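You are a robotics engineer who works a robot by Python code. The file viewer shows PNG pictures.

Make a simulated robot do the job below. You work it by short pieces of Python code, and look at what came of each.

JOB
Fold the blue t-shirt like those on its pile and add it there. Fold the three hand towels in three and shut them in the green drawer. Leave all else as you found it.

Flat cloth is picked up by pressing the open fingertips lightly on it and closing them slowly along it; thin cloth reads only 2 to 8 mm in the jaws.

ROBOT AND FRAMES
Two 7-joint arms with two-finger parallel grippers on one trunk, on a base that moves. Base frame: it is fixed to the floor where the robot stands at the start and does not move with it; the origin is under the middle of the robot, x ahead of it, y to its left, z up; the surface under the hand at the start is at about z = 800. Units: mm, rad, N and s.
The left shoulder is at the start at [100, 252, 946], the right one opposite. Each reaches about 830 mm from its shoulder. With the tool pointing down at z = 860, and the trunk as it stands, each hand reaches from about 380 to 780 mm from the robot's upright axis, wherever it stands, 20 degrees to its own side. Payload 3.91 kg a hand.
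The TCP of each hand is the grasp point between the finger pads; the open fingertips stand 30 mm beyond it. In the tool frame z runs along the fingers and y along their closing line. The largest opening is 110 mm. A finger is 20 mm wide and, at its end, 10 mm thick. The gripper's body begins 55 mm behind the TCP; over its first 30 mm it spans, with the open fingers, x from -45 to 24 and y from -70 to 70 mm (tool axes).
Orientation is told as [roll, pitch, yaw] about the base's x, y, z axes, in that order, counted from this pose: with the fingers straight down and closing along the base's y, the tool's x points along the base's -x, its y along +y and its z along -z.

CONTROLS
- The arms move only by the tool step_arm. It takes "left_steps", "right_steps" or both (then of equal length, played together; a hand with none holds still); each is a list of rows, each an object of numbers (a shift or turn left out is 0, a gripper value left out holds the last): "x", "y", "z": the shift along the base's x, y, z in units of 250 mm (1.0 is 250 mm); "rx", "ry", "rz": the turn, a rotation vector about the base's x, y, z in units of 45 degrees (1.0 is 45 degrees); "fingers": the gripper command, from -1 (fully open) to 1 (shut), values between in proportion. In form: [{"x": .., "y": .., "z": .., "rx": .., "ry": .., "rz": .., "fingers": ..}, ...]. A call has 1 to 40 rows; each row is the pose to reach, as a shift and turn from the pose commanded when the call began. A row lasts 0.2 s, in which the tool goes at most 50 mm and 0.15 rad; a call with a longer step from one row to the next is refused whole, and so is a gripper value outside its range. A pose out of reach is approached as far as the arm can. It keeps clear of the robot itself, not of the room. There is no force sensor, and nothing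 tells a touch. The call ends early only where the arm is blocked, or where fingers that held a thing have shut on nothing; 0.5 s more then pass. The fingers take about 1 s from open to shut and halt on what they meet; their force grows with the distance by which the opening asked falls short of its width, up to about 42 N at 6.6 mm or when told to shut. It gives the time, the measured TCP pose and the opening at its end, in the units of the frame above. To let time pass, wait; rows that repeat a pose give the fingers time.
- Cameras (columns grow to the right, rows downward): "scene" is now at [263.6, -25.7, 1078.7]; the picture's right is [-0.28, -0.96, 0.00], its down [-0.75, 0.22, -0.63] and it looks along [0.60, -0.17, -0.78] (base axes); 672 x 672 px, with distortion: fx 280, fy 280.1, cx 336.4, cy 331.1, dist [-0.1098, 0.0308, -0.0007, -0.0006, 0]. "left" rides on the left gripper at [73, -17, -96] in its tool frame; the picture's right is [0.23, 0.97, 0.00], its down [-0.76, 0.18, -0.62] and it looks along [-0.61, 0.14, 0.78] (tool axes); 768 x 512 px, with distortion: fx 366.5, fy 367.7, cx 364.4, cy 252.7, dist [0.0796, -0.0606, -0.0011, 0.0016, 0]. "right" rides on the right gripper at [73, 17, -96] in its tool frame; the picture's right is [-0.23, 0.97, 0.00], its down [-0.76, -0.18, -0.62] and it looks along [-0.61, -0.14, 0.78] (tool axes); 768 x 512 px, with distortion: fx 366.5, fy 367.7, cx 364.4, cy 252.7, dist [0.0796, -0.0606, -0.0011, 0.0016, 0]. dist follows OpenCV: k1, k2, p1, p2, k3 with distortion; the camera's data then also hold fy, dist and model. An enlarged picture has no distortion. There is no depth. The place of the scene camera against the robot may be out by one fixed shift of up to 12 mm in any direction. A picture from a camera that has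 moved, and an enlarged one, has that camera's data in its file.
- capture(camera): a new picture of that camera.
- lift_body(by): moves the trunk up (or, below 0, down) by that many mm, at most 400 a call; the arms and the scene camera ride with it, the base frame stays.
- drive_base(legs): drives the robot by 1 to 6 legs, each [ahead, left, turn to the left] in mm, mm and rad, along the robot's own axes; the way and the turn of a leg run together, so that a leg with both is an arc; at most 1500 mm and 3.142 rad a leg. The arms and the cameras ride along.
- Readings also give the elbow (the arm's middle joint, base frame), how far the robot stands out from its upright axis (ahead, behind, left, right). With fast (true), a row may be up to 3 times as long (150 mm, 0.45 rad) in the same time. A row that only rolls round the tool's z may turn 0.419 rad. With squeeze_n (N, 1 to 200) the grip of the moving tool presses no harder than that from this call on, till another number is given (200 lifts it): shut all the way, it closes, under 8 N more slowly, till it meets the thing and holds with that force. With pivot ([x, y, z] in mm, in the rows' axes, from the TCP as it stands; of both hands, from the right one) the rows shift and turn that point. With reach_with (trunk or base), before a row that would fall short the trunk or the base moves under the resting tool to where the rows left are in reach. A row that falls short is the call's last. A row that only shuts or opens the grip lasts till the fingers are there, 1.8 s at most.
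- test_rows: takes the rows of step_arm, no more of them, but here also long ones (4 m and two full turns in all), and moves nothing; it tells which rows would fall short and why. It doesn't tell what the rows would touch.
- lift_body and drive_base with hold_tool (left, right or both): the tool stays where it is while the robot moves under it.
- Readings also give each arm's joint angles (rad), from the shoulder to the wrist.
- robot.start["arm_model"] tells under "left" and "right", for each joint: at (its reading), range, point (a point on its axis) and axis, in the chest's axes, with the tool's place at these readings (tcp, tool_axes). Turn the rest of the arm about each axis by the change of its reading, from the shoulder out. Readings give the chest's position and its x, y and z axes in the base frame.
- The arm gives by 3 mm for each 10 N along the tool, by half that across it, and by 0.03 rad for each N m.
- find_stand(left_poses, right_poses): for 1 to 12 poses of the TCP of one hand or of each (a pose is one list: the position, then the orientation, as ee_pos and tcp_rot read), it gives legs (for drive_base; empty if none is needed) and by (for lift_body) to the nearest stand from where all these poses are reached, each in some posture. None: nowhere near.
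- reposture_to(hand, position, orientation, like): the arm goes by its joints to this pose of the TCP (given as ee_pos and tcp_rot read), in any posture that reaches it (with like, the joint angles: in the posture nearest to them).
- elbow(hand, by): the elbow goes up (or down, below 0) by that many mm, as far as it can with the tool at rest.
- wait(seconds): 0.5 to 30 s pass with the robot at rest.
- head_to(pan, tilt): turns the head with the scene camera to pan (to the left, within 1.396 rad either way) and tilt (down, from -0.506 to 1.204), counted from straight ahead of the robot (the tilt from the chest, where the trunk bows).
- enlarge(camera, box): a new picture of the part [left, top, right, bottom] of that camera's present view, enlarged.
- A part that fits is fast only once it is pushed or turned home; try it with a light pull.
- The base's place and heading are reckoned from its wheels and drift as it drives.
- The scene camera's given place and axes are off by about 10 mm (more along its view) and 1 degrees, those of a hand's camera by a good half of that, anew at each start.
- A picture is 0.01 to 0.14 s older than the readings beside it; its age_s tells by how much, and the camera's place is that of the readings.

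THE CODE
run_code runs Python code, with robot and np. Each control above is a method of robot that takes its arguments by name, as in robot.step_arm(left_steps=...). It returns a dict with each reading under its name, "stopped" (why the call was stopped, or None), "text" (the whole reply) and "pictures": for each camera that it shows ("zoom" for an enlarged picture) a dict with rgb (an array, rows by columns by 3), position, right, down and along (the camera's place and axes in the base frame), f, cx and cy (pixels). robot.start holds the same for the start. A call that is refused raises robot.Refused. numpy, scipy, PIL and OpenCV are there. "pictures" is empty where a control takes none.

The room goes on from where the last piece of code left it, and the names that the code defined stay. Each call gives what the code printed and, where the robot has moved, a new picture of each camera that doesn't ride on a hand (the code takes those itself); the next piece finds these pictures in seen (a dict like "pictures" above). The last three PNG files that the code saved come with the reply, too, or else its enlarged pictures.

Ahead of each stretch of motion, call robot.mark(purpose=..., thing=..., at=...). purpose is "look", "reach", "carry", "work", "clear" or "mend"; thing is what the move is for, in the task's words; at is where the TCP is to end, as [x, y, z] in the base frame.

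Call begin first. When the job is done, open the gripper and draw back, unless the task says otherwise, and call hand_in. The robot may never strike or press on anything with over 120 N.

Request:
begin()

```text
The code runs in /workdir/runs/start0.
time_s: 0.0
left_ee_pos: [560.3, 194.7, 863.3]
left_tcp_rot: [-0.006, 0.002, -0.006]
left_width: 110.0
left_joint angles: [2.463, 0.672, -1.552, 1.662, 1.759, -1.703, 0.998]
left_elbow: [372.2, 436.0, 1006.1]
right_ee_pos: [507.3, -316.6, 939.5]
right_tcp_rot: [0.007, 0.005, 0.0]
right_width: 110.0
right_joint angles: [2.738, 0.984, -1.662, 1.768, 1.915, -1.827, 0.817]
right_elbow: [285.9, -513.1, 1042.0]
trunk travel left (down, up): [-205.0, 310.0]
robot x, y, heading: [-0.9, -3.0, -0.004]
stands out: [610.0, 320.0, 500.0, 580.0]
chest position: [84.4, 0.1, 958.1]
chest axes: [[0.7805, 0.0, -0.6252], [0.0, 1.0, 0.0], [0.6252, 0.0, 0.7805]]
head pan, tilt: [-0.281, 0.895]
at 0 s; pictures: scene
```

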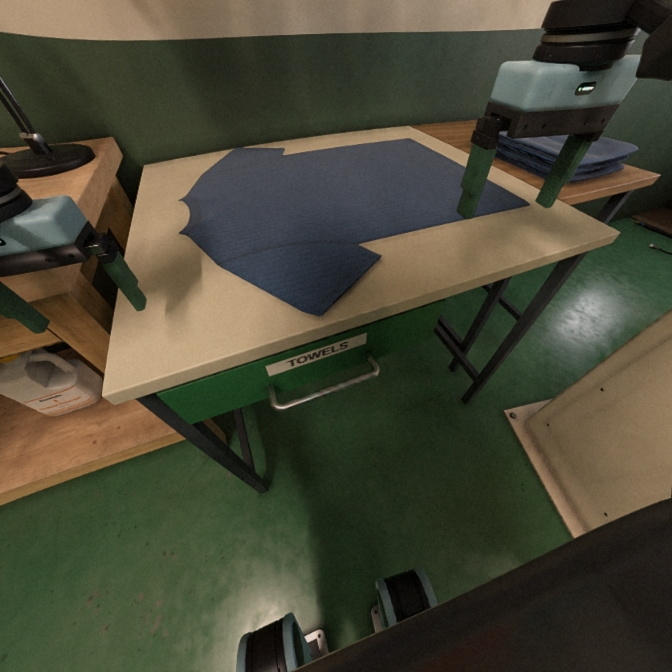

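```python
import numpy as np, cv2, json
from PIL import Image
for k,v in robot.start.items():
    if k not in ('pictures','text'):
        print(k, v)
p=robot.start['pictures']['scene']
print({k:v for k,v in p.items() if k!='rgb'})
L=robot.capture(camera='left')['pictures']['left']
R=robot.capture(camera='right')['pictures']['right']
Image.fromarray(L['rgb']).save('l.png'); Image.fromarray(R['rgb']).save('r.png')
print({k:v for k,v in L.items() if k!='rgb'})
print({k:v for k,v in R.items() if k!='rgb'})
z=robot.enlarge(camera='scene',box=[470,90,672,240])['pictures']['zoom']
Image.fromarray(z['rgb']).save('z.png')
print({k:v for k,v in z.items() if k!='rgb'}, z['rgb'].shape)
```

```text
stopped None
time_s 0.0
left_ee_pos [560.3, 194.7, 863.3]
left_tcp_rot [-0.006, 0.002, -0.006]
left_width 110.0
left_joint angles [2.463, 0.672, -1.552, 1.662, 1.759, -1.703, 0.998]
left_elbow [372.2, 436.0, 1006.1]
right_ee_pos [507.3, -316.6, 939.5]
right_tcp_rot [0.007, 0.005, 0.0]
right_width 110.0
right_joint angles [2.738, 0.984, -1.662, 1.768, 1.915, -1.827, 0.817]
right_elbow [285.9, -513.1, 1042.0]
trunk travel left (down, up) [-205.0, 310.0]
robot x, y, heading [-0.9, -3.0, -0.004]
stands out [610.0, 320.0, 500.0, 580.0]
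chest position [84.4, 0.1, 958.1]
chest axes [[0.7805, 0.0, -0.6252], [0.0, 1.0, 0.0], [0.6252, 0.0, 0.7805]]
head pan, tilt [-0.281, 0.895]
arm_model {'left': {'at': [2.46301, 0.67248, -1.55212, 1.6619, 1.75894, -1.70379, 0.99885], 'range': [[-1.15192, 2.96706], [-0.40143, 2.56563], [-2.56563, 2.56563], [0.03491, 2.51327], [-2.86234, 2.86234], [-2.00713, 2.00713], [-3.00197, 3.00197]], 'point': [[20.0, 182.0, 0.0], [20.0, 252.0, 0.0], [69.0, 314.2, 60.8], [194.7, 435.8, 217.6], [242.9, 370.2, 280.3], [311.9, 195.6, 372.0], [346.2, 195.3, 329.0]], 'axis': [[0.0, -1.0, 0.0], [-0.7784, 0.0, 0.6278], [-0.4911, -0.6229, -0.609], [0.7855, -0.0145, -0.6186], [-0.3303, 0.8356, -0.439], [-0.661, -0.5368, -0.5244], [-0.6241, 0.0052, 0.7813]], 'slides': [False, False, False, False, False, False, False], 'tcp': [430.5, 194.6, 223.5], 'tool_axes': [[-0.7813, 0.0052, -0.6241], [0.0073, 1.0, -0.0008], [0.6241, -0.0052, -0.7813]]}, 'right': {'at': [2.73807, 0.98419, -1.66138, 1.76732, 1.91393, -1.82753, 0.81716], 'range': [[-1.15192, 2.96706], [-0.40143, 2.56563], [-2.56563, 2.56563], [0.03491, 2.51327], [-2.86234, 2.86234], [-2.00713, 2.00713], [-3.00197, 3.00197]], 'point': [[20.0, -182.0, 0.0], [20.0, -252.0, 0.0], [41.7, -335.1, 50.8], [104.6, -512.6, 191.2], [148.6, -464.8, 270.8], [223.6, -317.9, 399.1], [257.7, -317.5, 356.0]], 'axis': [[0.0, -1.0, 0.0], [0.9197, 0.0, -0.3927], [0.2174, -0.8328, 0.5091], [-0.8863, 0.05, 0.4603], [0.3586, 0.7033, 0.6139], [0.5742, -0.6847, 0.449], [0.6209, 0.0067, -0.7839]], 'slides': [False, False, False, False, False, False, False], 'tcp': [341.5, -316.6, 250.1], 'tool_axes': [[-0.7839, 0.0006, -0.6209], [-0.0037, 1.0, 0.0056], [0.6209, 0.0067, -0.7839]]}}
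{'position': array([ 263.6,  -25.7, 1078.7]), 'right': array([-0.2773, -0.9608,  0.    ]), 'down': array([-0.7498,  0.2164, -0.6253]), 'along': array([ 0.6008, -0.1734, -0.7804]), 'f': 280.0, 'cx': 336.4, 'cy': 331.1, 'fy': 280.1, 'dist': array([-0.1098,  0.0308, -0.0007, -0.0006,  0.    ]), 'model': 'radial', 'age_s': 0.025}
{'position': array([487.1, 179.4, 959.4]), 'right': array([-0.2209,  0.9753, -0.0047]), 'down': array([0.7636, 0.176 , 0.6213]), 'along': array([ 0.6067,  0.1337, -0.7835]), 'f': 366.5, 'cx': 364.4, 'cy': 252.7, 'fy': 367.7, 'dist': array([ 0.0796, -0.0606, -0.0011,  0.0016,  0.    ]), 'model': 'radial', 'age_s': 0.027}
{'position': array([ 435.3, -300.3, 1035.5]), 'right': array([0.2292, 0.9734, 0.0057]), 'down': array([ 0.7647, -0.1837,  0.6176]), 'along': array([ 0.6022, -0.1372, -0.7864]), 'f': 366.5, 'cx': 364.4, 'cy': 252.7, 'fy': 367.7, 'dist': array([ 0.0796, -0.0606, -0.0011,  0.0016,  0.    ]), 'model': 'radial', 'age_s': 0.018}
{'position': array([ 263.6,  -25.7, 1078.7]), 'right': array([-0.2773, -0.9608,  0.    ]), 'down': array([-0.7498,  0.2164, -0.6253]), 'along': array([ 0.6008, -0.1734, -0.7804]), 'f': 804.1, 'cx': -398.0, 'cy': 854.2, 'age_s': 0.025} (672, 672, 3)
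at 0 s; pictures: l.png, r.png, z.png
```

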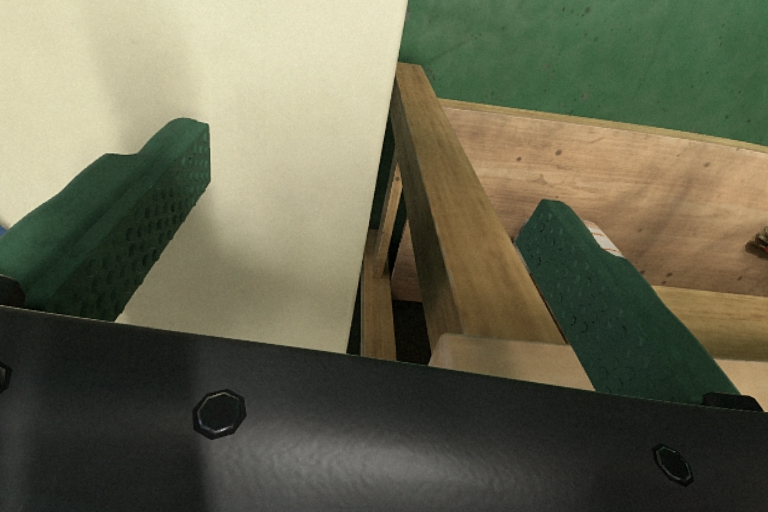

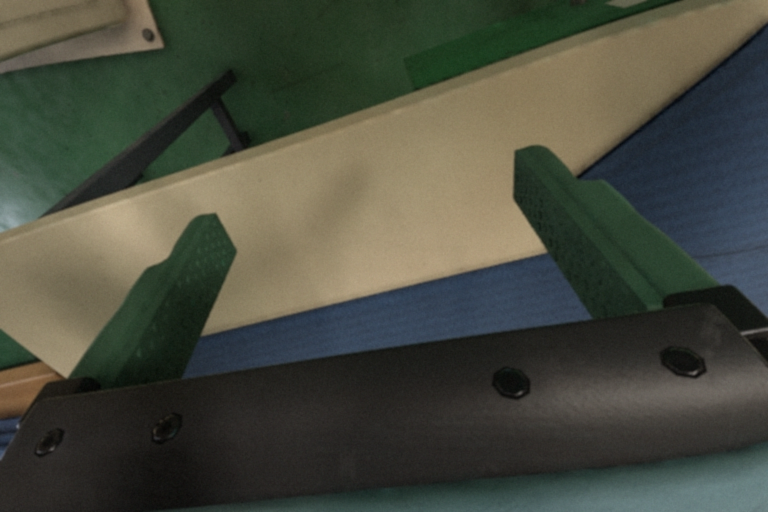

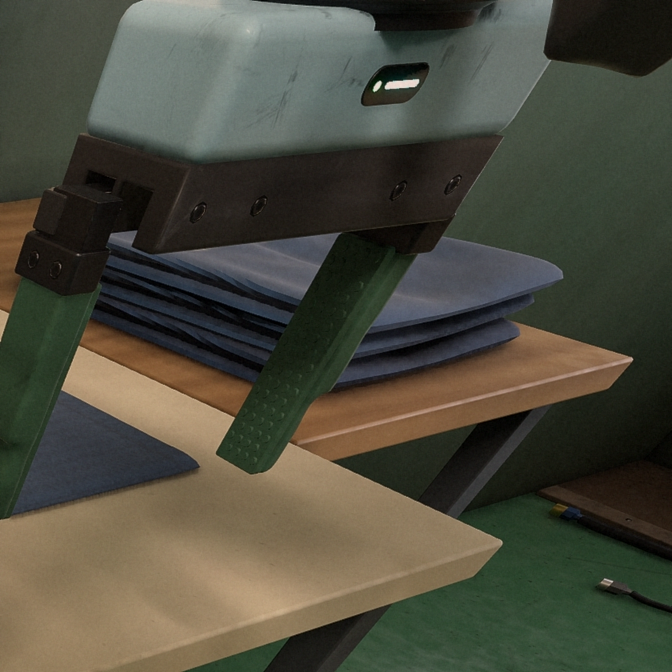

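```python
pics={}
pics['start']=robot.start['pictures']['scene']
robot.mark(purpose='look', thing='hand towels', at=[560.3,194.7,863.3])
r=robot.head_to(pan=0.8, tilt=0.6)
print(r['text'])
pics['left0']=robot.capture(camera='scene')['pictures']['scene']
Image.fromarray(pics['left0']['rgb']).save('a.png')
```

```text
time_s: 1.7
left_ee_pos: [560.3, 194.7, 863.3]
left_tcp_rot: [-0.006, 0.002, -0.006]
left_width: 110.0
left_joint angles: [2.463, 0.672, -1.552, 1.662, 1.759, -1.703, 0.998]
left_elbow: [372.2, 436.0, 1006.1]
right_ee_pos: [507.4, -316.6, 939.5]
right_tcp_rot: [0.007, 0.005, 0.0]
right_width: 110.0
right_joint angles: [2.738, 0.984, -1.662, 1.768, 1.915, -1.827, 0.817]
right_elbow: [285.9, -513.1, 1042.0]
trunk travel left (down, up): [-205.0, 310.0]
robot x, y, heading: [-0.9, -3.0, -0.004]
stands out: [610.0, 320.0, 500.0, 580.0]
chest position: [84.4, 0.1, 958.1]
chest axes: [[0.7805, 0.0, -0.6252], [0.0, 1.0, 0.0], [0.6252, 0.0, 0.7805]]
head pan, tilt: [0.799, 0.602]
at 2 s; pictures: scene, a.png
```

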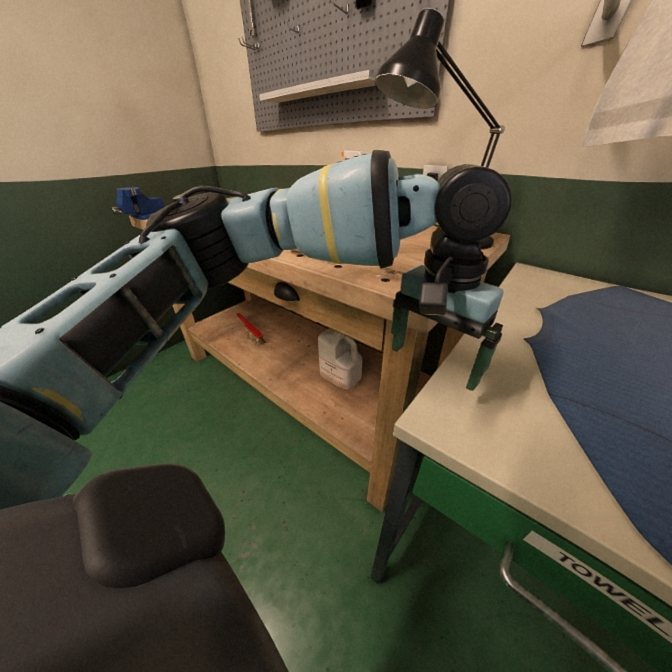

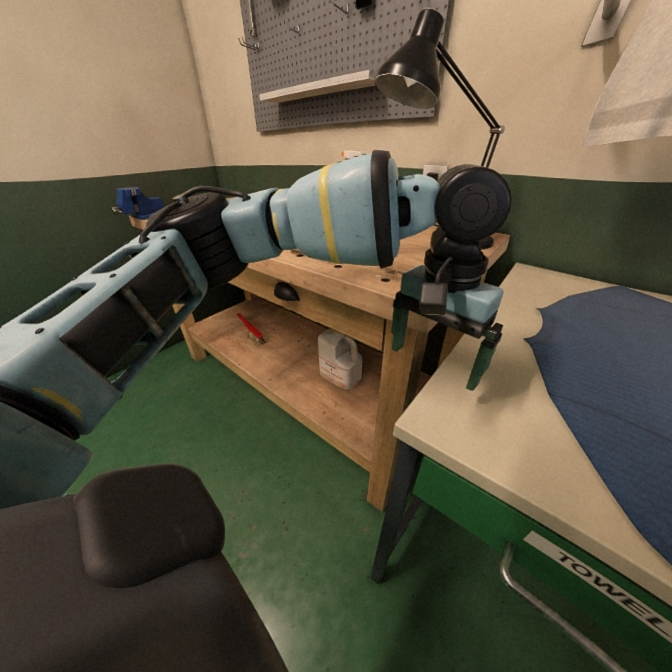

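```python
r=robot.head_to(pan=-0.3, tilt=0.15)
pics['up0']=robot.capture(camera='scene')['pictures']['scene']
print({k:v for k,v in pics['up0'].items() if k!='rgb'})
```

```text
{'position': array([ 288.8,  -35. , 1161.5]), 'right': array([-0.2932, -0.9561,  0.    ]), 'down': array([-0.1442,  0.0442, -0.9886]), 'along': array([ 0.9451, -0.2898, -0.1508]), 'f': 280.0, 'cx': 336.4, 'cy': 331.1, 'fy': 280.1, 'dist': array([-0.1098,  0.0308, -0.0007, -0.0006,  0.    ]), 'model': 'radial', 'age_s': 0.036}
at 3 s; pictures: scene
```

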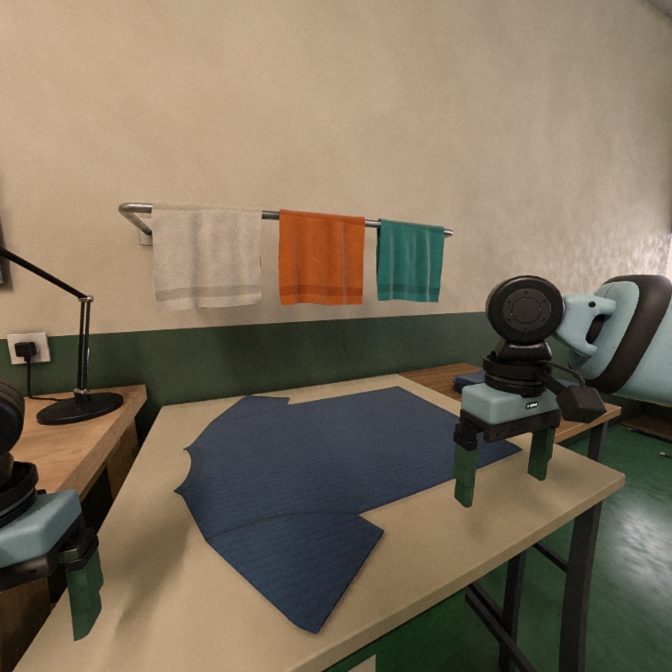

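```python
def KD(p):
    K=np.array([[p['f'],0,p['cx']],[0,p.get('fy',p['f']),p['cy']],[0,0,1.]])
    D=np.array(p['dist'],float) if 'dist' in p and p['dist'] is not None else np.zeros(5)
    return K,D
def Rm(p): return np.array([p['right'],p['down'],p['along']],float)
def ray(p,u,v):
    K,D=KD(p)
    xy=cv2.undistortPointsIter(np.array([[[u,v]]],float),K,D,None,None,(cv2.TERM_CRITERIA_COUNT|cv2.TERM_CRITERIA_EPS,100,1e-9))[0,0]
    d=Rm(p).T@np.array([xy[0],xy[1],1.]); return d/np.linalg.norm(d)
def onz(p,u,v,z=800):
    d=ray(p,u,v); o=np.array(p['position'],float); return o+d*(z-o[2])/d[2]
def onx(p,u,v,x):
    d=ray(p,u,v); o=np.array(p['position'],float); return o+d*(x-o[0])/d[0]
def proj(p,P):
    P=np.atleast_2d(np.array(P,float)); K,D=KD(p)
    c=(P-np.array(p['position']))@Rm(p).T
    x=c[:,0]/c[:,2]; y=c[:,1]/c[:,2]; r2=x*x+y*y
    k=1+D[0]*r2+D[1]*r2*r2+D[4]*r2**3
    xd=x*k+2*D[2]*x*y+D[3]*(r2+2*x*x); yd=y*k+D[2]*(r2+2*y*y)+2*D[3]*x*y
    uv=np.stack([K[0,0]*xd+K[0,2],K[1,1]*yd+K[1,2]],1)
    uv[(c[:,2]<=1)|(r2>(4.5 if p['f']<300 else 2.0 if 'dist' in p else 100))]=-1000
    return uv
def tri(obs):
    A=np.zeros((3,3));b=np.zeros(3)
    for p,u,v in obs:
        d=ray(p,u,v);M=np.eye(3)-np.outer(d,d);A+=M;b+=M@np.array(p['position'])
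    X=np.linalg.solve(A,b)
    res=[np.linalg.norm(np.cross(X-np.array(p['position']),ray(p,u,v))) for p,u,v in obs]
    return X,res
def ortho(p,z=800,xr=(350,1150),yr=(-750,300),s=1.0,grid=50,name=None,pts=None):
    H=int((xr[1]-xr[0])*s);W=int((yr[1]-yr[0])*s)
    X=xr[1]-(np.arange(H)+.5)/s; Y=yr[1]-(np.arange(W)+.5)/s
    XX,YY=np.meshgrid(X,Y,indexing='ij')
    uv=proj(p,np.stack([XX.ravel(),YY.ravel(),np.full(XX.size,z)],1)).reshape(H,W,2).astype(np.float32)
    im=cv2.remap(p['rgb'],uv[...,0],uv[...,1],cv2.INTER_CUBIC).copy()
    if grid:
        ov=im.copy()
        for x in range(int(np.ceil(xr[0]/grid))*grid,int(xr[1]),grid):
            r=int((xr[1]-x)*s); cv2.line(ov,(0,r),(W,r),(255,255,0) if x%100==0 else (200,200,200),1)
        for y in range(int(np.ceil(yr[0]/grid))*grid,int(yr[1]),grid):
            c=int((yr[1]-y)*s); cv2.line(ov,(c,0),(c,H),(255,255,0) if y%100==0 else (200,200,200),1)
        im=cv2.addWeighted(ov,.3,im,.7,0)
        for x in range(int(np.ceil(xr[0]/100))*100,int(xr[1]),100):
            cv2.putText(im,str(x),(2,int((xr[1]-x)*s)-2),0,.4,(255,255,255),1)
        for y in range(int(np.ceil(yr[0]/100))*100,int(yr[1]),100):
            cv2.putText(im,str(y),(int((yr[1]-y)*s)+2,12),0,.4,(255,255,255),1)
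    if pts is not None:
        for q in pts: cv2.circle(im,(int((yr[1]-q[1])*s),int((xr[1]-q[0])*s)),4,(255,0,0),1)
    if name: Image.fromarray(im).save(name)
    return im
def zoom(box,cam='scene',name=None):
    z=robot.enlarge(camera=cam,box=[int(b) for b in box])['pictures']['zoom']
    if name: Image.fromarray(z['rgb']).save(name)
    return z
def cap(cam='scene',name=None):
    p=robot.capture(camera=cam)['pictures'][cam]
    if name: Image.fromarray(p['rgb']).save(name)
    return p
ortho(pics['start'],name='o1.png'); ortho(pics['up0'],name='o2.png')
pics['rail0']=zoom([100,80,470,450],name='z.png')
```

```text
at 3 s; pictures: o1.png, o2.png, z.png
```

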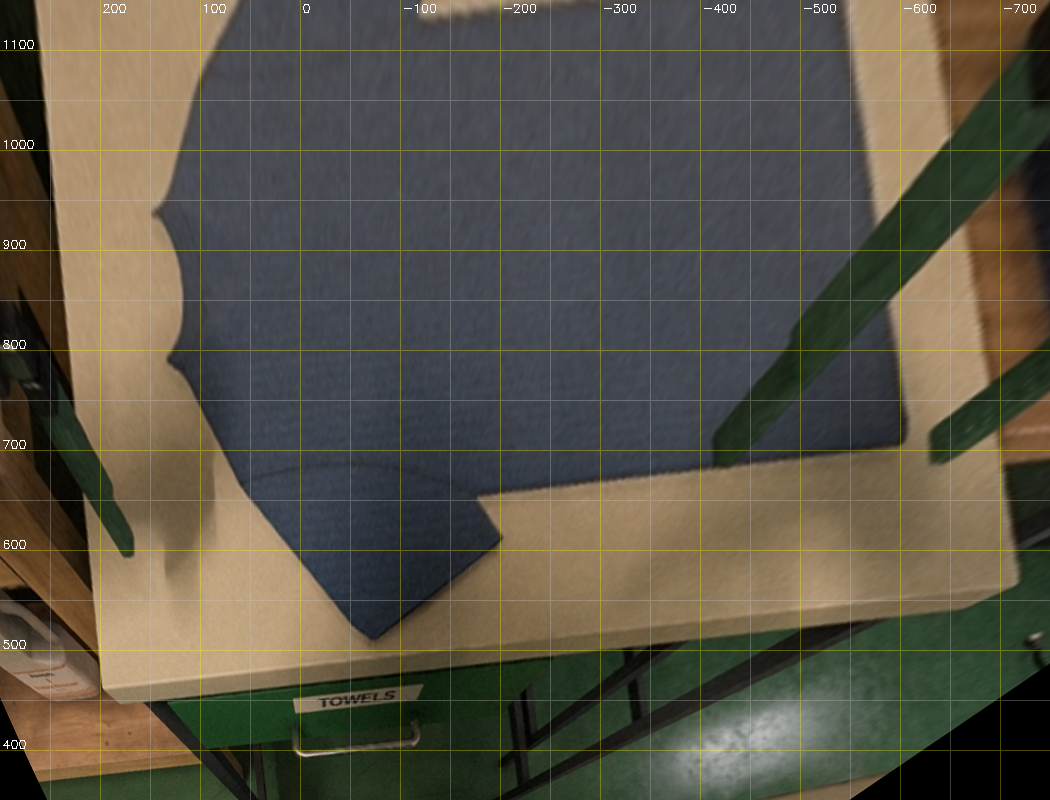

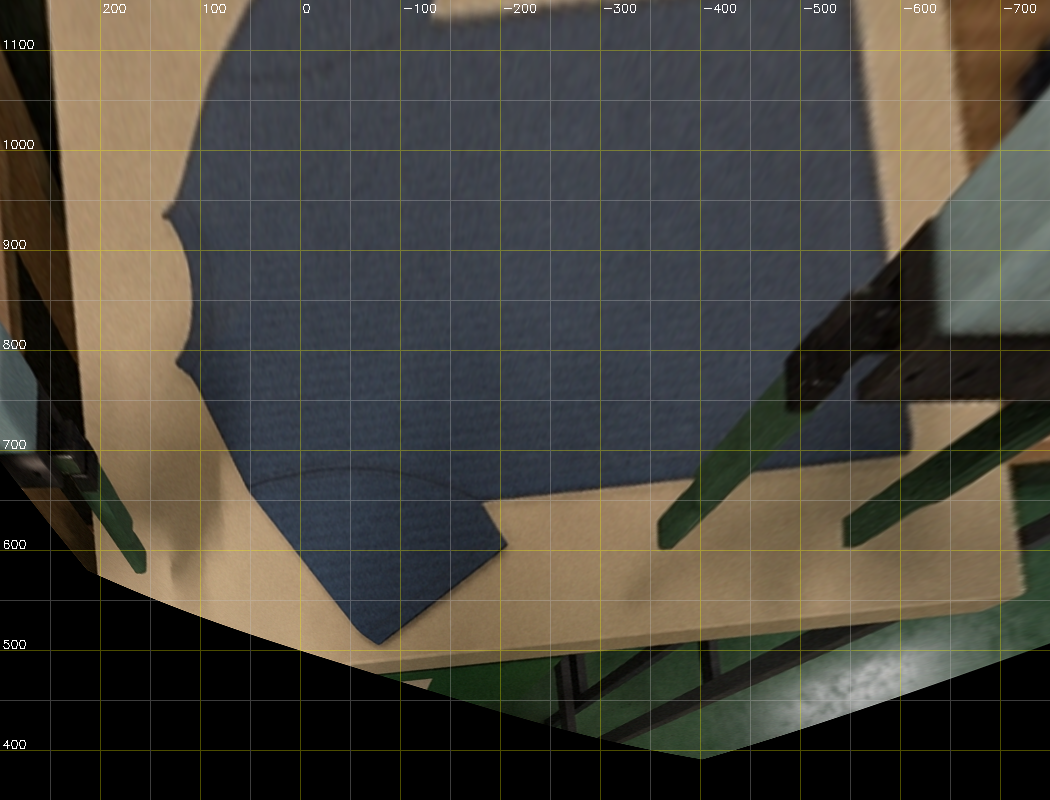

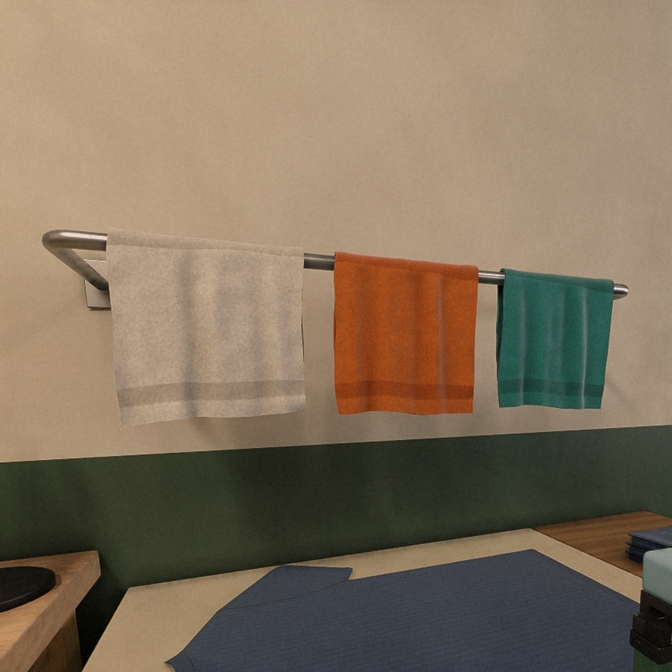

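```python
ortho(pics['up0'],xr=(400,1500),yr=(-1300,400),s=0.7,name='o2.png')
pics['shirt0']=zoom([140,290,560,672],name='z.png')
ortho(pics['shirt0'],xr=(400,1400),yr=(-800,350),s=0.9,name='o1.png')
for nm,(u,v) in dict(FL=(102,396),FR=(618,234),BL=(144,165),BR=(408,126)).items(): print(nm,onz(pics['start'],u,v).round())
for nm,(u,v) in dict(FR=(625,476),BL=(162,406),BR=(396,374)).items(): print(nm,onz(pics['up0'],u,v).round())
```

```text
FL [461. 196. 800.]
FR [ 561. -706.  800.]
BL [1208.  269.  800.]
BR [1315. -598.  800.]
FR [ 553. -718.  800.]
BL [1213.  258.  800.]
BR [1313. -616.  800.]
at 3 s; pictures: o2.png, z.png, o1.png
```

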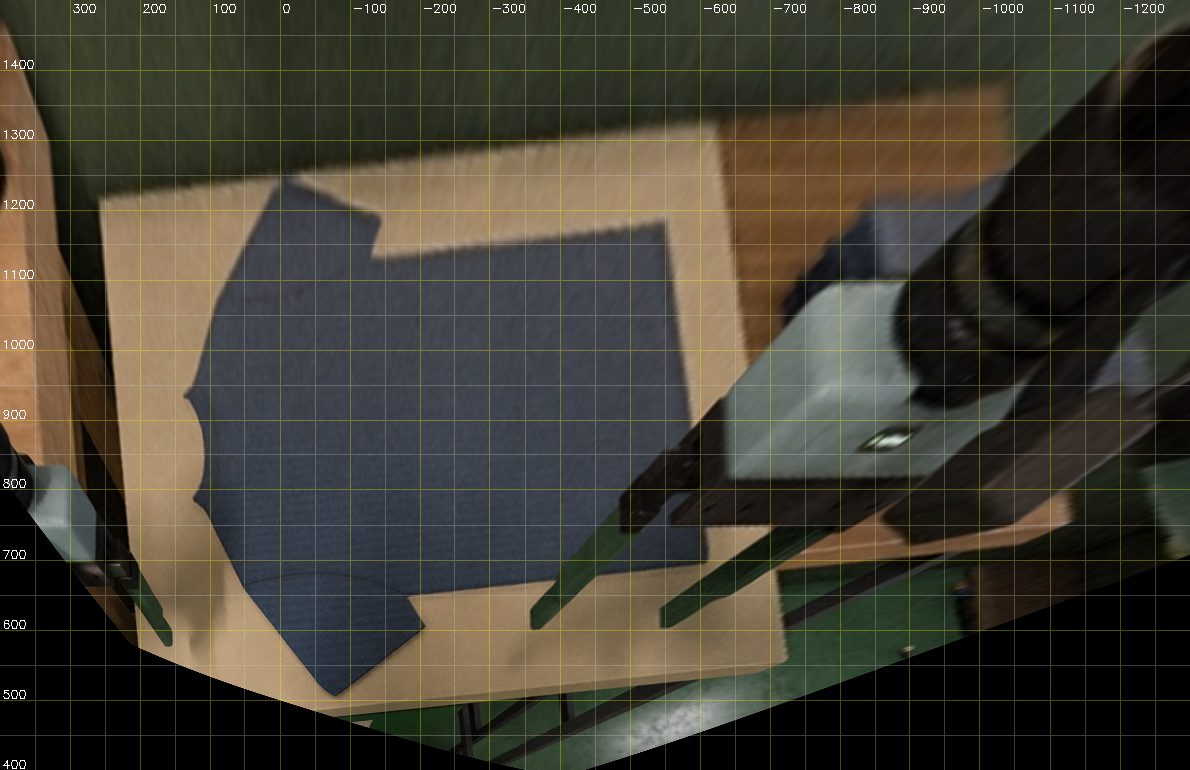

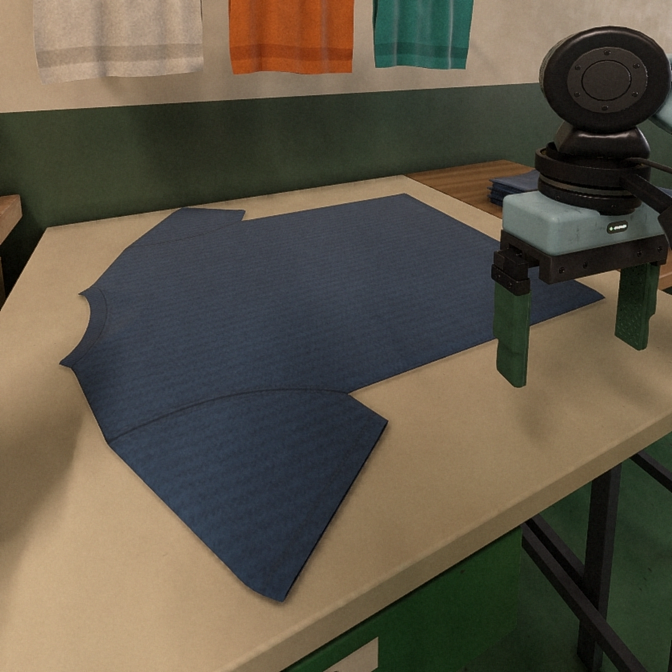

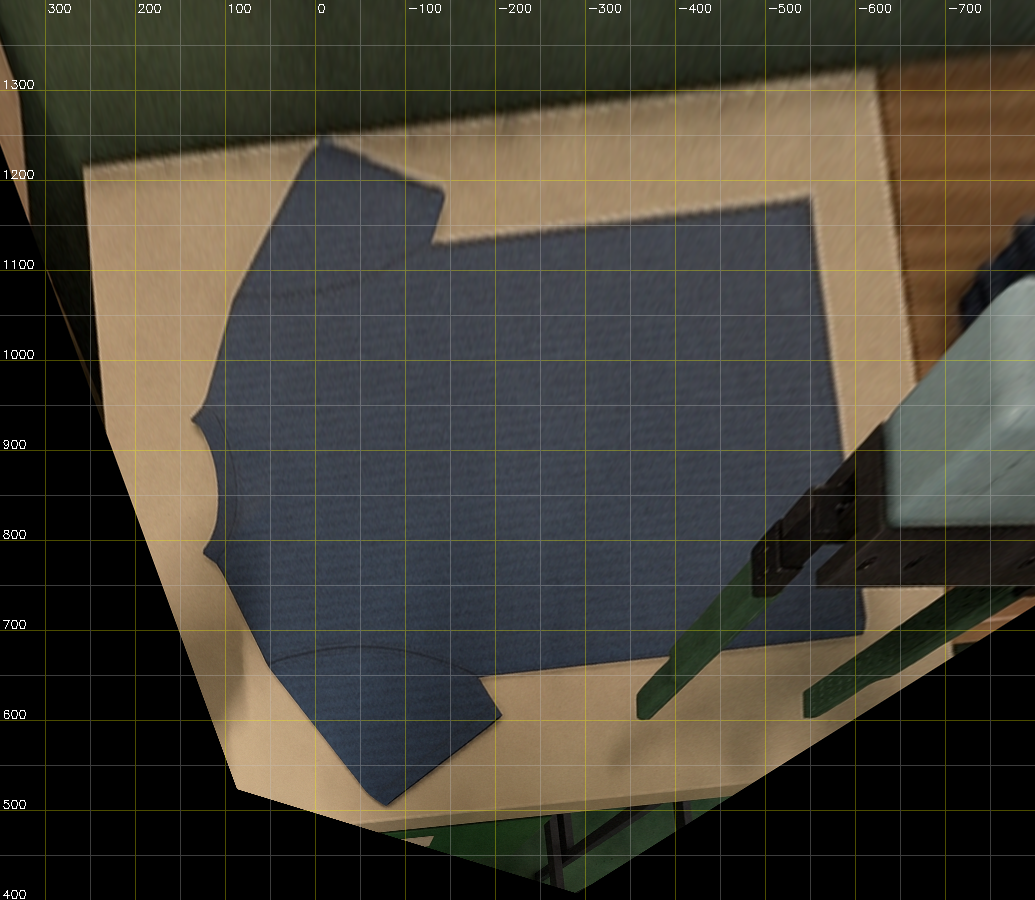

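```python
robot.mark(purpose='look', thing='pile of folded t-shirts', at=[507.3,-316.6,939.5])
r=robot.head_to(pan=-1.15, tilt=0.6)
pics['right0']=cap()
print({k:v for k,v in pics['right0'].items() if k!='rgb'})
for uv in [(504,411),(580,538),(555,400)]: print(onz(pics['start'],*uv,z=0).round())
```

```text
{'position': array([ 219.8, -101. , 1108.8]), 'right': array([-0.9122, -0.4097,  0.    ]), 'down': array([-0.2317,  0.5161, -0.8246]), 'along': array([ 0.3378, -0.7522, -0.5657]), 'f': 280.0, 'cx': 336.4, 'cy': 331.1, 'fy': 280.1, 'dist': array([-0.1098,  0.0308, -0.0007, -0.0006,  0.    ]), 'model': 'radial', 'age_s': 0.037}
[ 488. -820.    0.]
[  28. -797.    0.]
[  458. -1077.     0.]
at 5 s; pictures: scene
```

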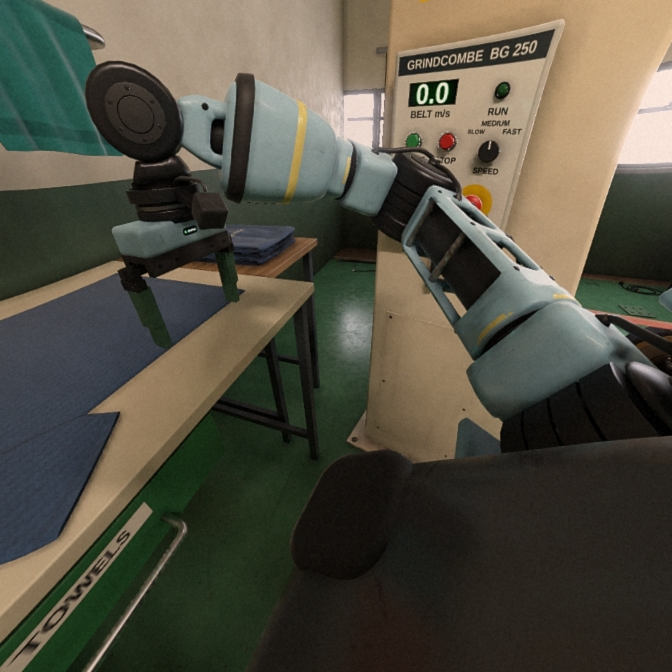

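```python
p=pics['right0']
pics['pile0']=zoom([195,190,325,320],name='z.png')
for uv in [(346,441),(367,432),(380,452)]: print(onz(p,*uv,z=10).round())
print(tri([(p,346,441),(pics['start'],504,411)]))
for uv in [(640,90),(575,290),(377,240),(391,10)]:
    d=ray(p,*uv); print(uv,d, np.array(p['position'])+d*(-850-p['position'][1])/d[1])
```

```text
[ 482. -789.   10.]
[ 412. -872.   10.]
[ 326. -797.   10.]
(array([ 446.44035128, -685.82634163,  178.43376162]), [np.float64(4.976878971557029), np.float64(4.976878971557143)])
(640, 90) [-0.29186254 -0.94932126  0.11664217] [ -10.47509645 -850.         1200.82889305]
(575, 290) [-0.33983896 -0.88490751 -0.3185093 ] [ -67.84517681 -850.          839.20858942]
(377, 240) [ 0.26339311 -0.92422474 -0.27646464] [ 433.25612943 -850.          884.75058453]
(391, 10) [ 0.26625928 -0.91796832  0.29400707] [ 437.04954174 -850.         1348.68986506]
at 5 s; pictures: z.png
```

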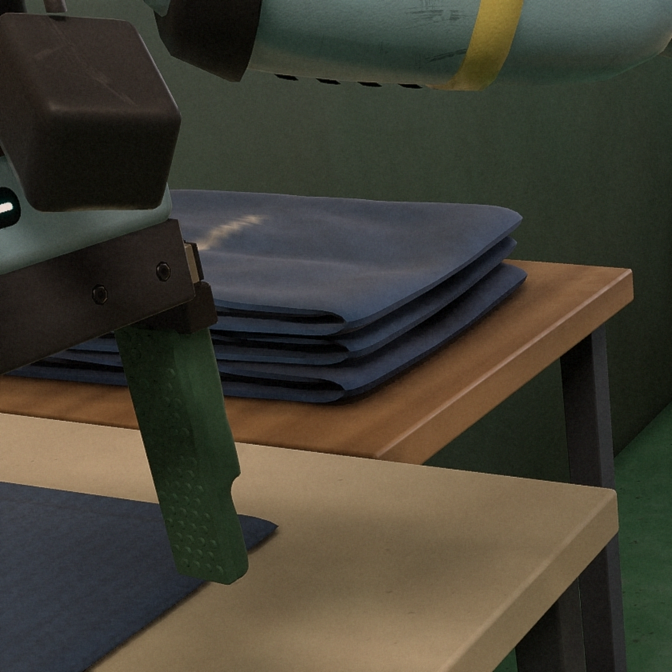

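```python
p=pics['start']
for uv in [(270,620),(405,575),(320,635)]:
    print(uv,[onz(p,*uv,z=z).round().tolist() for z in (60,120,200)])
import inspect
print([m for m in dir(robot) if not m.startswith('_')])
def fs(l=None,r=None):
    kw={}
    if l: kw['left_poses']=l
    if r: kw['right_poses']=r
    try:
        o=robot.find_stand(**kw); return o['text']
    except robot.Refused as e: return 'REF '+str(e)
print(fs([[1120,50,830,0,0,0]],[[1160,-500,830,0,0,0]]))
print(fs([[1120,50,830,0,-0.5,0]],[[1160,-500,830,0,-0.5,0]]))
print(fs([[1150,100,1100,0,-1.57,0]]))
print(fs(None,[[850,-900,900,0,0,0]]))
# rail: triangulate towel corners from the two head poses
Image.fromarray(cv2.resize(pics['left0']['rgb'][0:200,520:672],None,fx=4,fy=4,interpolation=cv2.INTER_CUBIC)).save('a.png')
Image.fromarray(cv2.resize(pics['right0']['rgb'][0:200,0:152],None,fx=4,fy=4,interpolation=cv2.INTER_CUBIC)).save('b.png')
```

```text
(270, 620) [[140.0, 195.0, 60.0], [147.0, 182.0, 120.0], [157.0, 165.0, 200.0]]
(405, 575) [[128.0, -193.0, 60.0], [136.0, -183.0, 120.0], [147.0, -170.0, 200.0]]
(320, 635) [[76.0, 73.0, 60.0], [87.0, 67.0, 120.0], [102.0, 59.0, 200.0]]
['Refused', 'start']
legs: None
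by: None
legs: [[450.0, -375.0, 0.0]]
by: 100.0
legs: [[375.0, -150.0, 0.0]]
by: 100.0
legs: [[375.0, -375.0, 0.0]]
by: 0.0
at 5 s; pictures: scene, a.png, b.png
```

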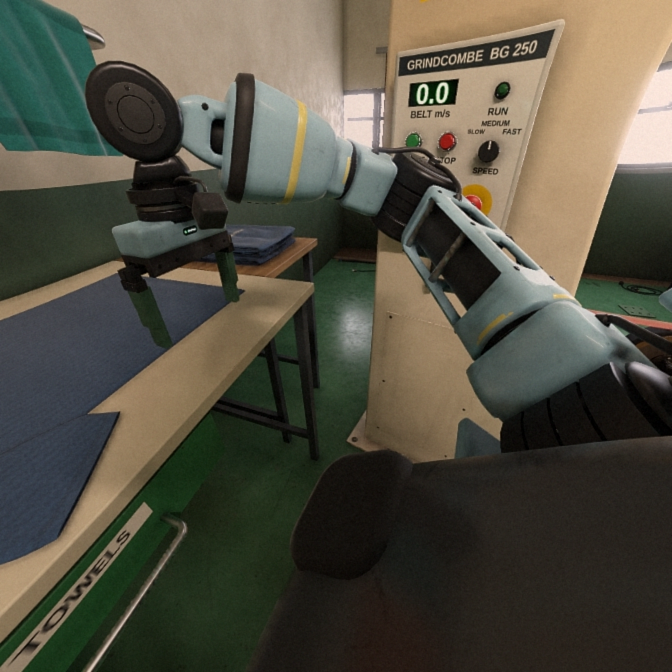

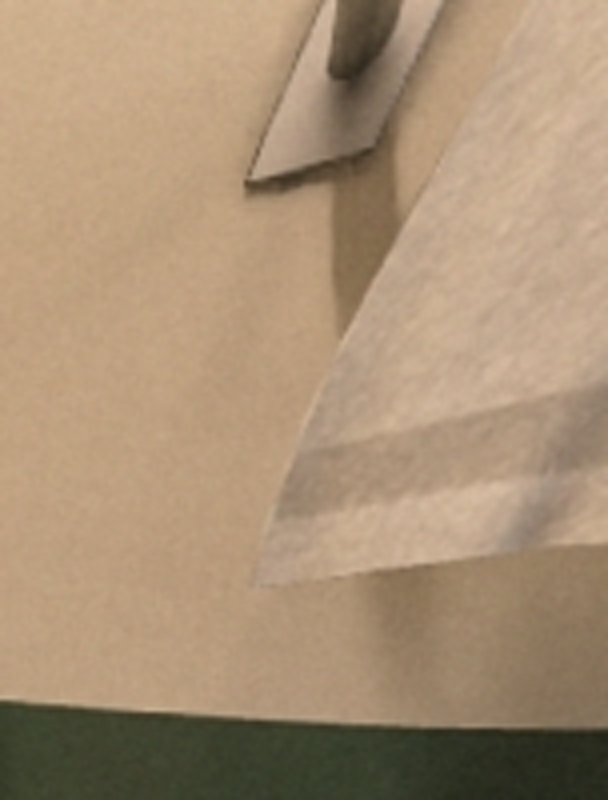

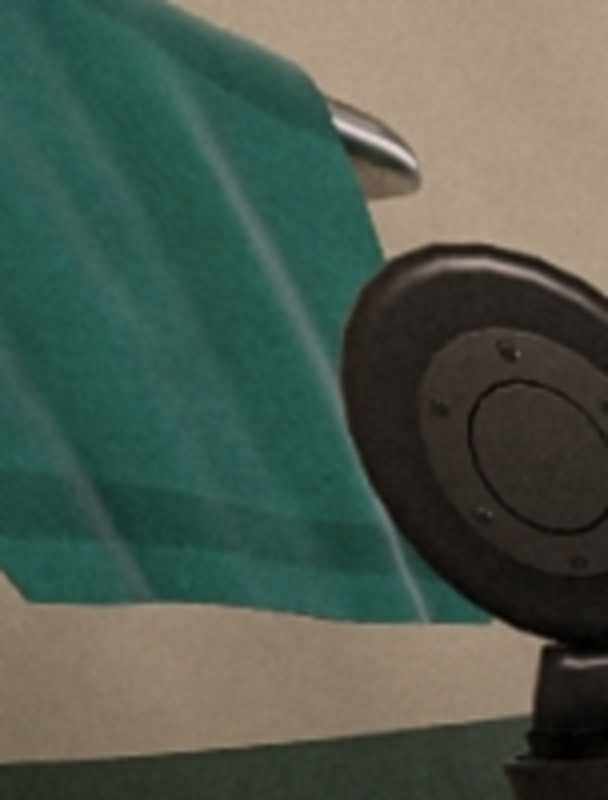

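```python
p=pics['pile0']
for nm,uv in dict(pileFL=(340,402),pileFR=(527,280),sideFR=(633,270),sideF=(378,457),tabFR=(616,490),hem=(277,527)).items(): print(nm,onz(p,*uv).round())
for z in (850,870,890):
    print(z,[onz(p,*uv,z=z).round().tolist() for uv in [(345,318),(522,213),(170,190)]])
p=pics['rail0']
print('pile back-left',onz(p,628,557).round(), onz(p,628,533,z=865).round())
# towel corner triangulation
print('white BL',tri([(pics['rail0'],121,426),(pics['left0'],520+252/4,586/4)]))
print('teal BR',tri([(pics['rail0'],601,409),(pics['right0'],492/4,623/4)]))
print('teal BL',tri([(pics['rail0'],498,407),(pics['right0'],28/4,602/4)]))
print('plate BL',tri([(pics['rail0'],88,310),(pics['left0'],520+247/4,186/4)]))
def on_vplane(p,u,v,P0,n):
    d=ray(p,u,v);o=np.array(p['position']);n=np.array(n,float)
    return o+d*((np.array(P0)-o)@n)/(d@n)
th=0.105;n=[np.cos(th),np.sin(th),0]
for x0 in (1050,1100,1150):
    print(x0,[on_vplane(p,*uv,[x0,0,0],n).round().tolist() for uv in [(107,230),(303,249),(121,426),(305,410),(335,253),(477,265),(503,269),(613,280)]])
pics['mach0']=zoom([370,0,620,250],name='z.png')
```

```text
pileFL [ 762. -733.  800.]
pileFR [ 788. -995.  800.]
sideFR [  727. -1051.   800.]
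sideF [ 691. -674.  800.]
tabFR [ 549. -690.  800.]
hem [ 685. -580.  800.]
850 [[755.0, -741.0, 850.0], [786.0, -992.0, 850.0], [1072.0, -940.0, 850.0]]
870 [[714.0, -692.0, 870.0], [742.0, -923.0, 870.0], [1006.0, -875.0, 870.0]]
890 [[672.0, -642.0, 890.0], [698.0, -854.0, 890.0], [941.0, -810.0, 890.0]]
pile back-left [1071. -720.  800.] [1043. -692.  865.]
white BL (array([ 959.33975117,  170.57310084, 1118.29473255]), [np.float64(6.312368618955596), np.float64(6.3123686189558095)])
teal BR (array([1040.79790497, -604.20733616, 1113.4015927 ]), [np.float64(7.068814361588311), np.float64(7.0688143615884345)])
teal BL (array([1049.01126342, -393.25747281, 1121.76593561]), [np.float64(4.749385533068626), np.float64(4.749385533068668)])
plate BL (array([1213.83520558,  281.9291266 , 1298.1025316 ]), [np.float64(12.097630567690697), np.float64(12.097630567690572)])
1050 [[1031.0, 182.0, 1366.0], [1057.0, -68.0, 1370.0], [1030.0, 189.0, 1108.0], [1056.0, -61.0, 1125.0], [1062.0, -116.0, 1369.0], [1089.0, -367.0, 1376.0], [1094.0, -421.0, 1374.0], [1122.0, -681.0, 1377.0]]
1100 [[1079.0, 196.0, 1379.0], [1107.0, -70.0, 1383.0], [1079.0, 203.0, 1104.0], [1107.0, -63.0, 1123.0], [1113.0, -122.0, 1383.0], [1141.0, -389.0, 1390.0], [1147.0, -446.0, 1388.0], [1176.0, -723.0, 1391.0]]
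1150 [[1128.0, 211.0, 1392.0], [1158.0, -72.0, 1397.0], [1127.0, 218.0, 1101.0], [1157.0, -64.0, 1120.0], [1163.0, -127.0, 1396.0], [1193.0, -411.0, 1404.0], [1200.0, -471.0, 1402.0], [1231.0, -765.0, 1406.0]]
at 5 s; pictures: z.png
```

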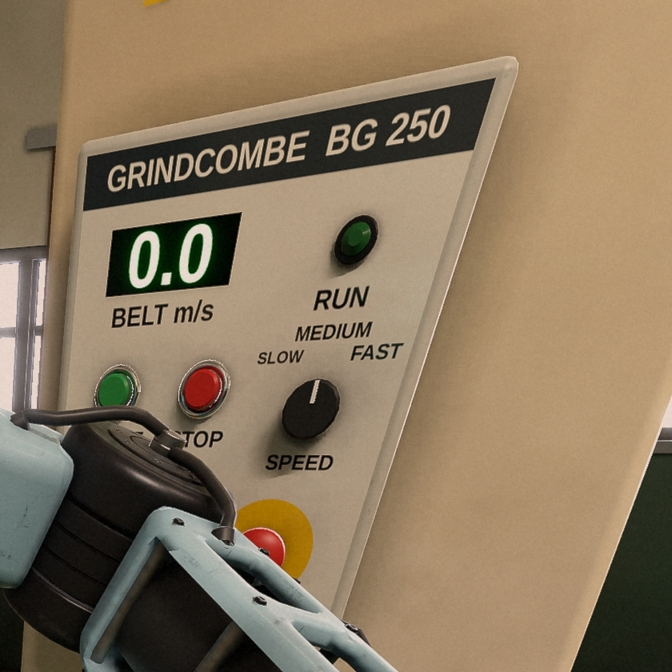

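```python
def brief(r):
    print('t',r.get('time_s'),'stopped',r.get('stopped'))
    for h in ('left','right'):
        print(h,r[h+'_ee_pos'],r[h+'_tcp_rot'],'w',r[h+'_width'],'elbow',r[h+'_elbow'],'q',r[h+'_joint angles'])
    print('base',r['robot x, y, heading'],'out',r['stands out'],'chest',r['chest position'],r['chest axes'][2],'travel',r['trunk travel left (down, up)'],'head',r['head pan, tilt'])
robot.mark(purpose='reach', thing='blue t-shirt', at=[560,195,1043])
r=robot.lift_body(by=180); brief(r)
r=robot.head_to(pan=-0.5, tilt=0.65); S=r
pics['hi0']=cap()
print({k:v for k,v in pics['hi0'].items() if k!='rgb'})
```

```text
t 7.8 stopped None
left [560.3, 194.9, 1042.2] [-0.007, 0.004, -0.002] w 110.0 elbow [366.9, 399.0, 1104.0] q [1.963, 0.536, -1.066, 1.501, 1.45, -2.011, 0.916]
right [507.5, -316.4, 1118.3] [0.005, 0.005, 0.0] w 110.0 elbow [292.9, -491.9, 1174.0] q [2.262, 0.89, -1.274, 1.625, 1.742, -2.009, 0.792]
base [-0.8, -3.0, -0.004] out [610.0, 300.0, 480.0, 570.0] chest [50.0, 0.1, 1129.2] [0.4734, 0.0, 0.8809] travel [-385.0, 130.0] head [-1.148, 0.602]
{'position': array([ 215.9,  -51.9, 1289.5]), 'right': array([-0.4785, -0.8781,  0.    ]), 'down': array([-0.5311,  0.2894, -0.7964]), 'along': array([ 0.6993, -0.3811, -0.6048]), 'f': 280.0, 'cx': 336.4, 'cy': 331.1, 'fy': 280.1, 'dist': array([-0.1098,  0.0308, -0.0007, -0.0006,  0.    ]), 'model': 'radial', 'age_s': 0.024}
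at 9 s; pictures: scene
```

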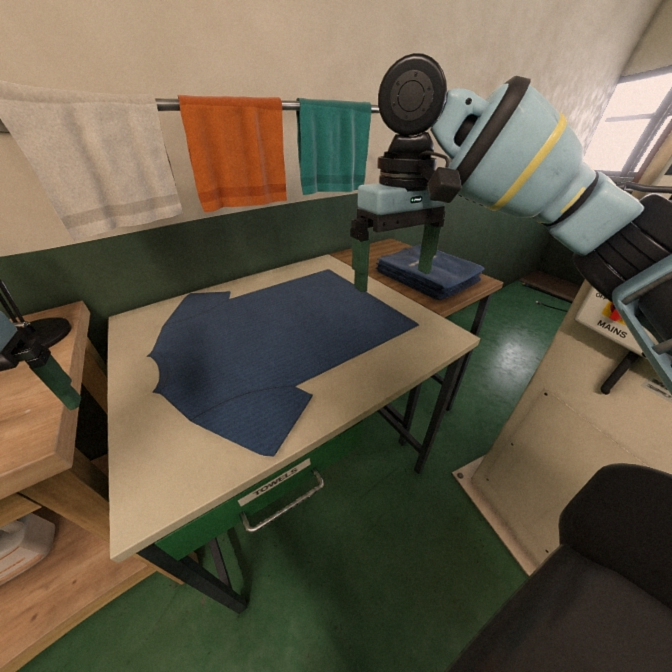

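```python
pics['pile1']=zoom([372,212,492,332],name='z.png')
ortho(pics['pile1'],z=850,xr=(650,1250),yr=(-1150,-600),s=1.4,name='o1.png')
pics['rail1']=zoom([40,20,390,370],name='z2.png')
```

```text
at 9 s; pictures: z.png, o1.png, z2.png
```

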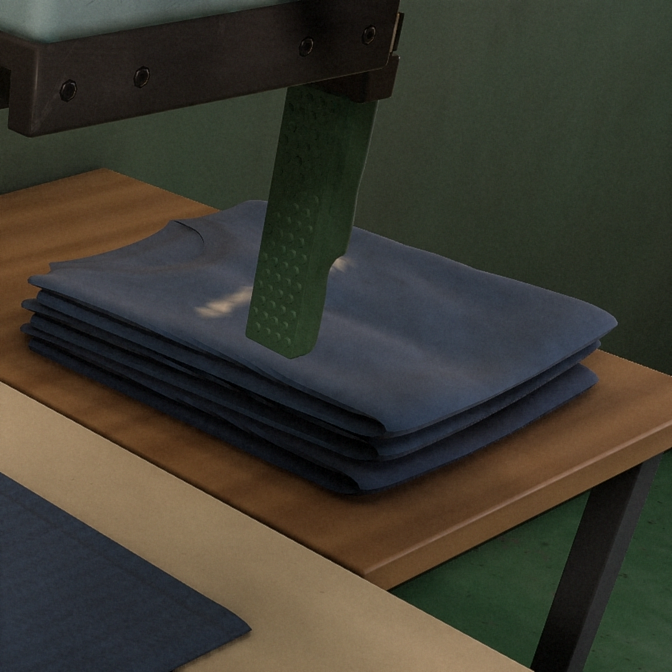

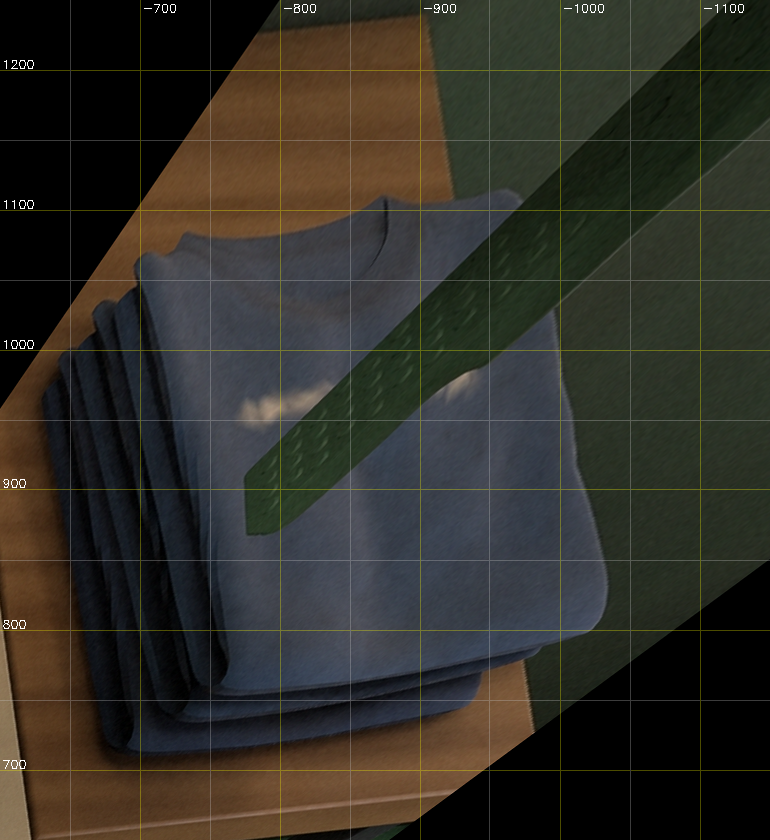

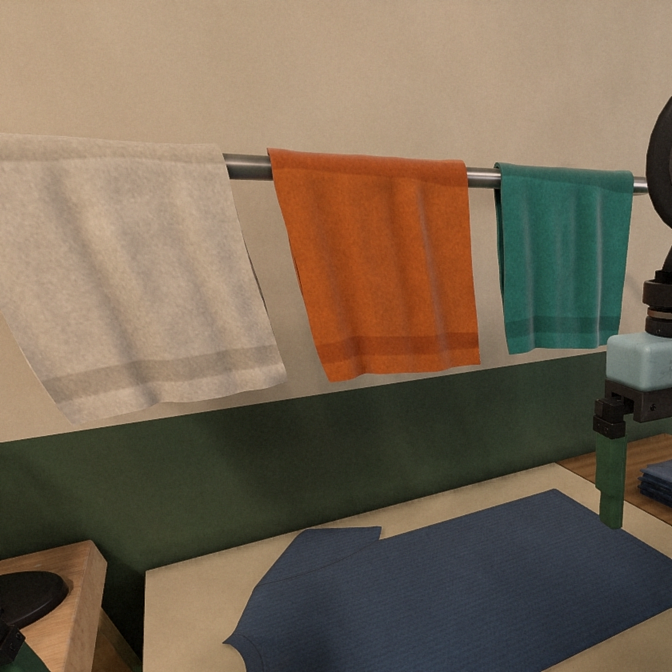

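```python
from scipy.spatial.transform import Rotation as Rot
R0=np.diag([-1.,1,-1])
def Rtool(rpy): return Rot.from_euler('xyz',rpy).as_matrix()@R0
def rpy_of(R): return Rot.from_matrix(R@R0.T).as_euler('xyz')
def tips(st,h):
    P=np.array(st[h+'_ee_pos']);R=Rtool(st[h+'_tcp_rot']);w=st[h+'_width']
    out=[]
    for s in (1,-1):
        out.append([P+R@np.array([x,s*(w/2+dy),30]) for x,dy in ((10,0),(10,10),(-10,10),(-10,0))])
    return np.array(out)
def crop_at(p,uv,half=20,k=8,polys=None):
    u,v=uv; M=np.array([[k,0,(half-u)*k],[0,k,(half-v)*k]],float)
    im=cv2.warpAffine(p['rgb'],M,(2*half*k,2*half*k),flags=cv2.INTER_CUBIC)
    im=np.clip(255*(im/255.)**0.7,0,255).astype(np.uint8)
    for q in polys or []:
        qq=((np.array(q)-[u,v]+half)*k).round().astype(np.int32); cv2.polylines(im,[qq],True,(255,0,0),1)
    return im
st0=robot.start
tiles=[]
for nm,st,hs in [('start',st0,'lr'),('left0',st0,'l'),('up0',st0,'lr'),('right0',st0,'r'),('hi0',S,'lr'),('shirt0',st0,'r'),('pile0',st0,'r'),('pile1',S,'r'),('rail1',S,'r')]:
    for h in hs:
        for f in tips(st,'left' if h=='l' else 'right'):
            uv=proj(pics[nm],f); c=uv.mean(0)
            if 5<c[0]<667 and 5<c[1]<667:
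                z='dist' not in pics[nm]
                t=crop_at(pics[nm],c,half=60 if z else 20,k=2 if z else 6,polys=[uv]); cv2.putText(t,f'{nm} {h} {c[0]:.0f},{c[1]:.0f}',(2,12),0,.45,(255,255,255),1); tiles.append(t)
def sheet(tiles,n=5,name='s.png'):
    tiles=list(tiles)
    while len(tiles)%n: tiles.append(np.zeros_like(tiles[0]))
    Image.fromarray(np.vstack([np.hstack(tiles[i:i+n]) for i in range(0,len(tiles),n)])).save(name)
sheet(tiles)
```

```text
at 9 s; pictures: s.png
```

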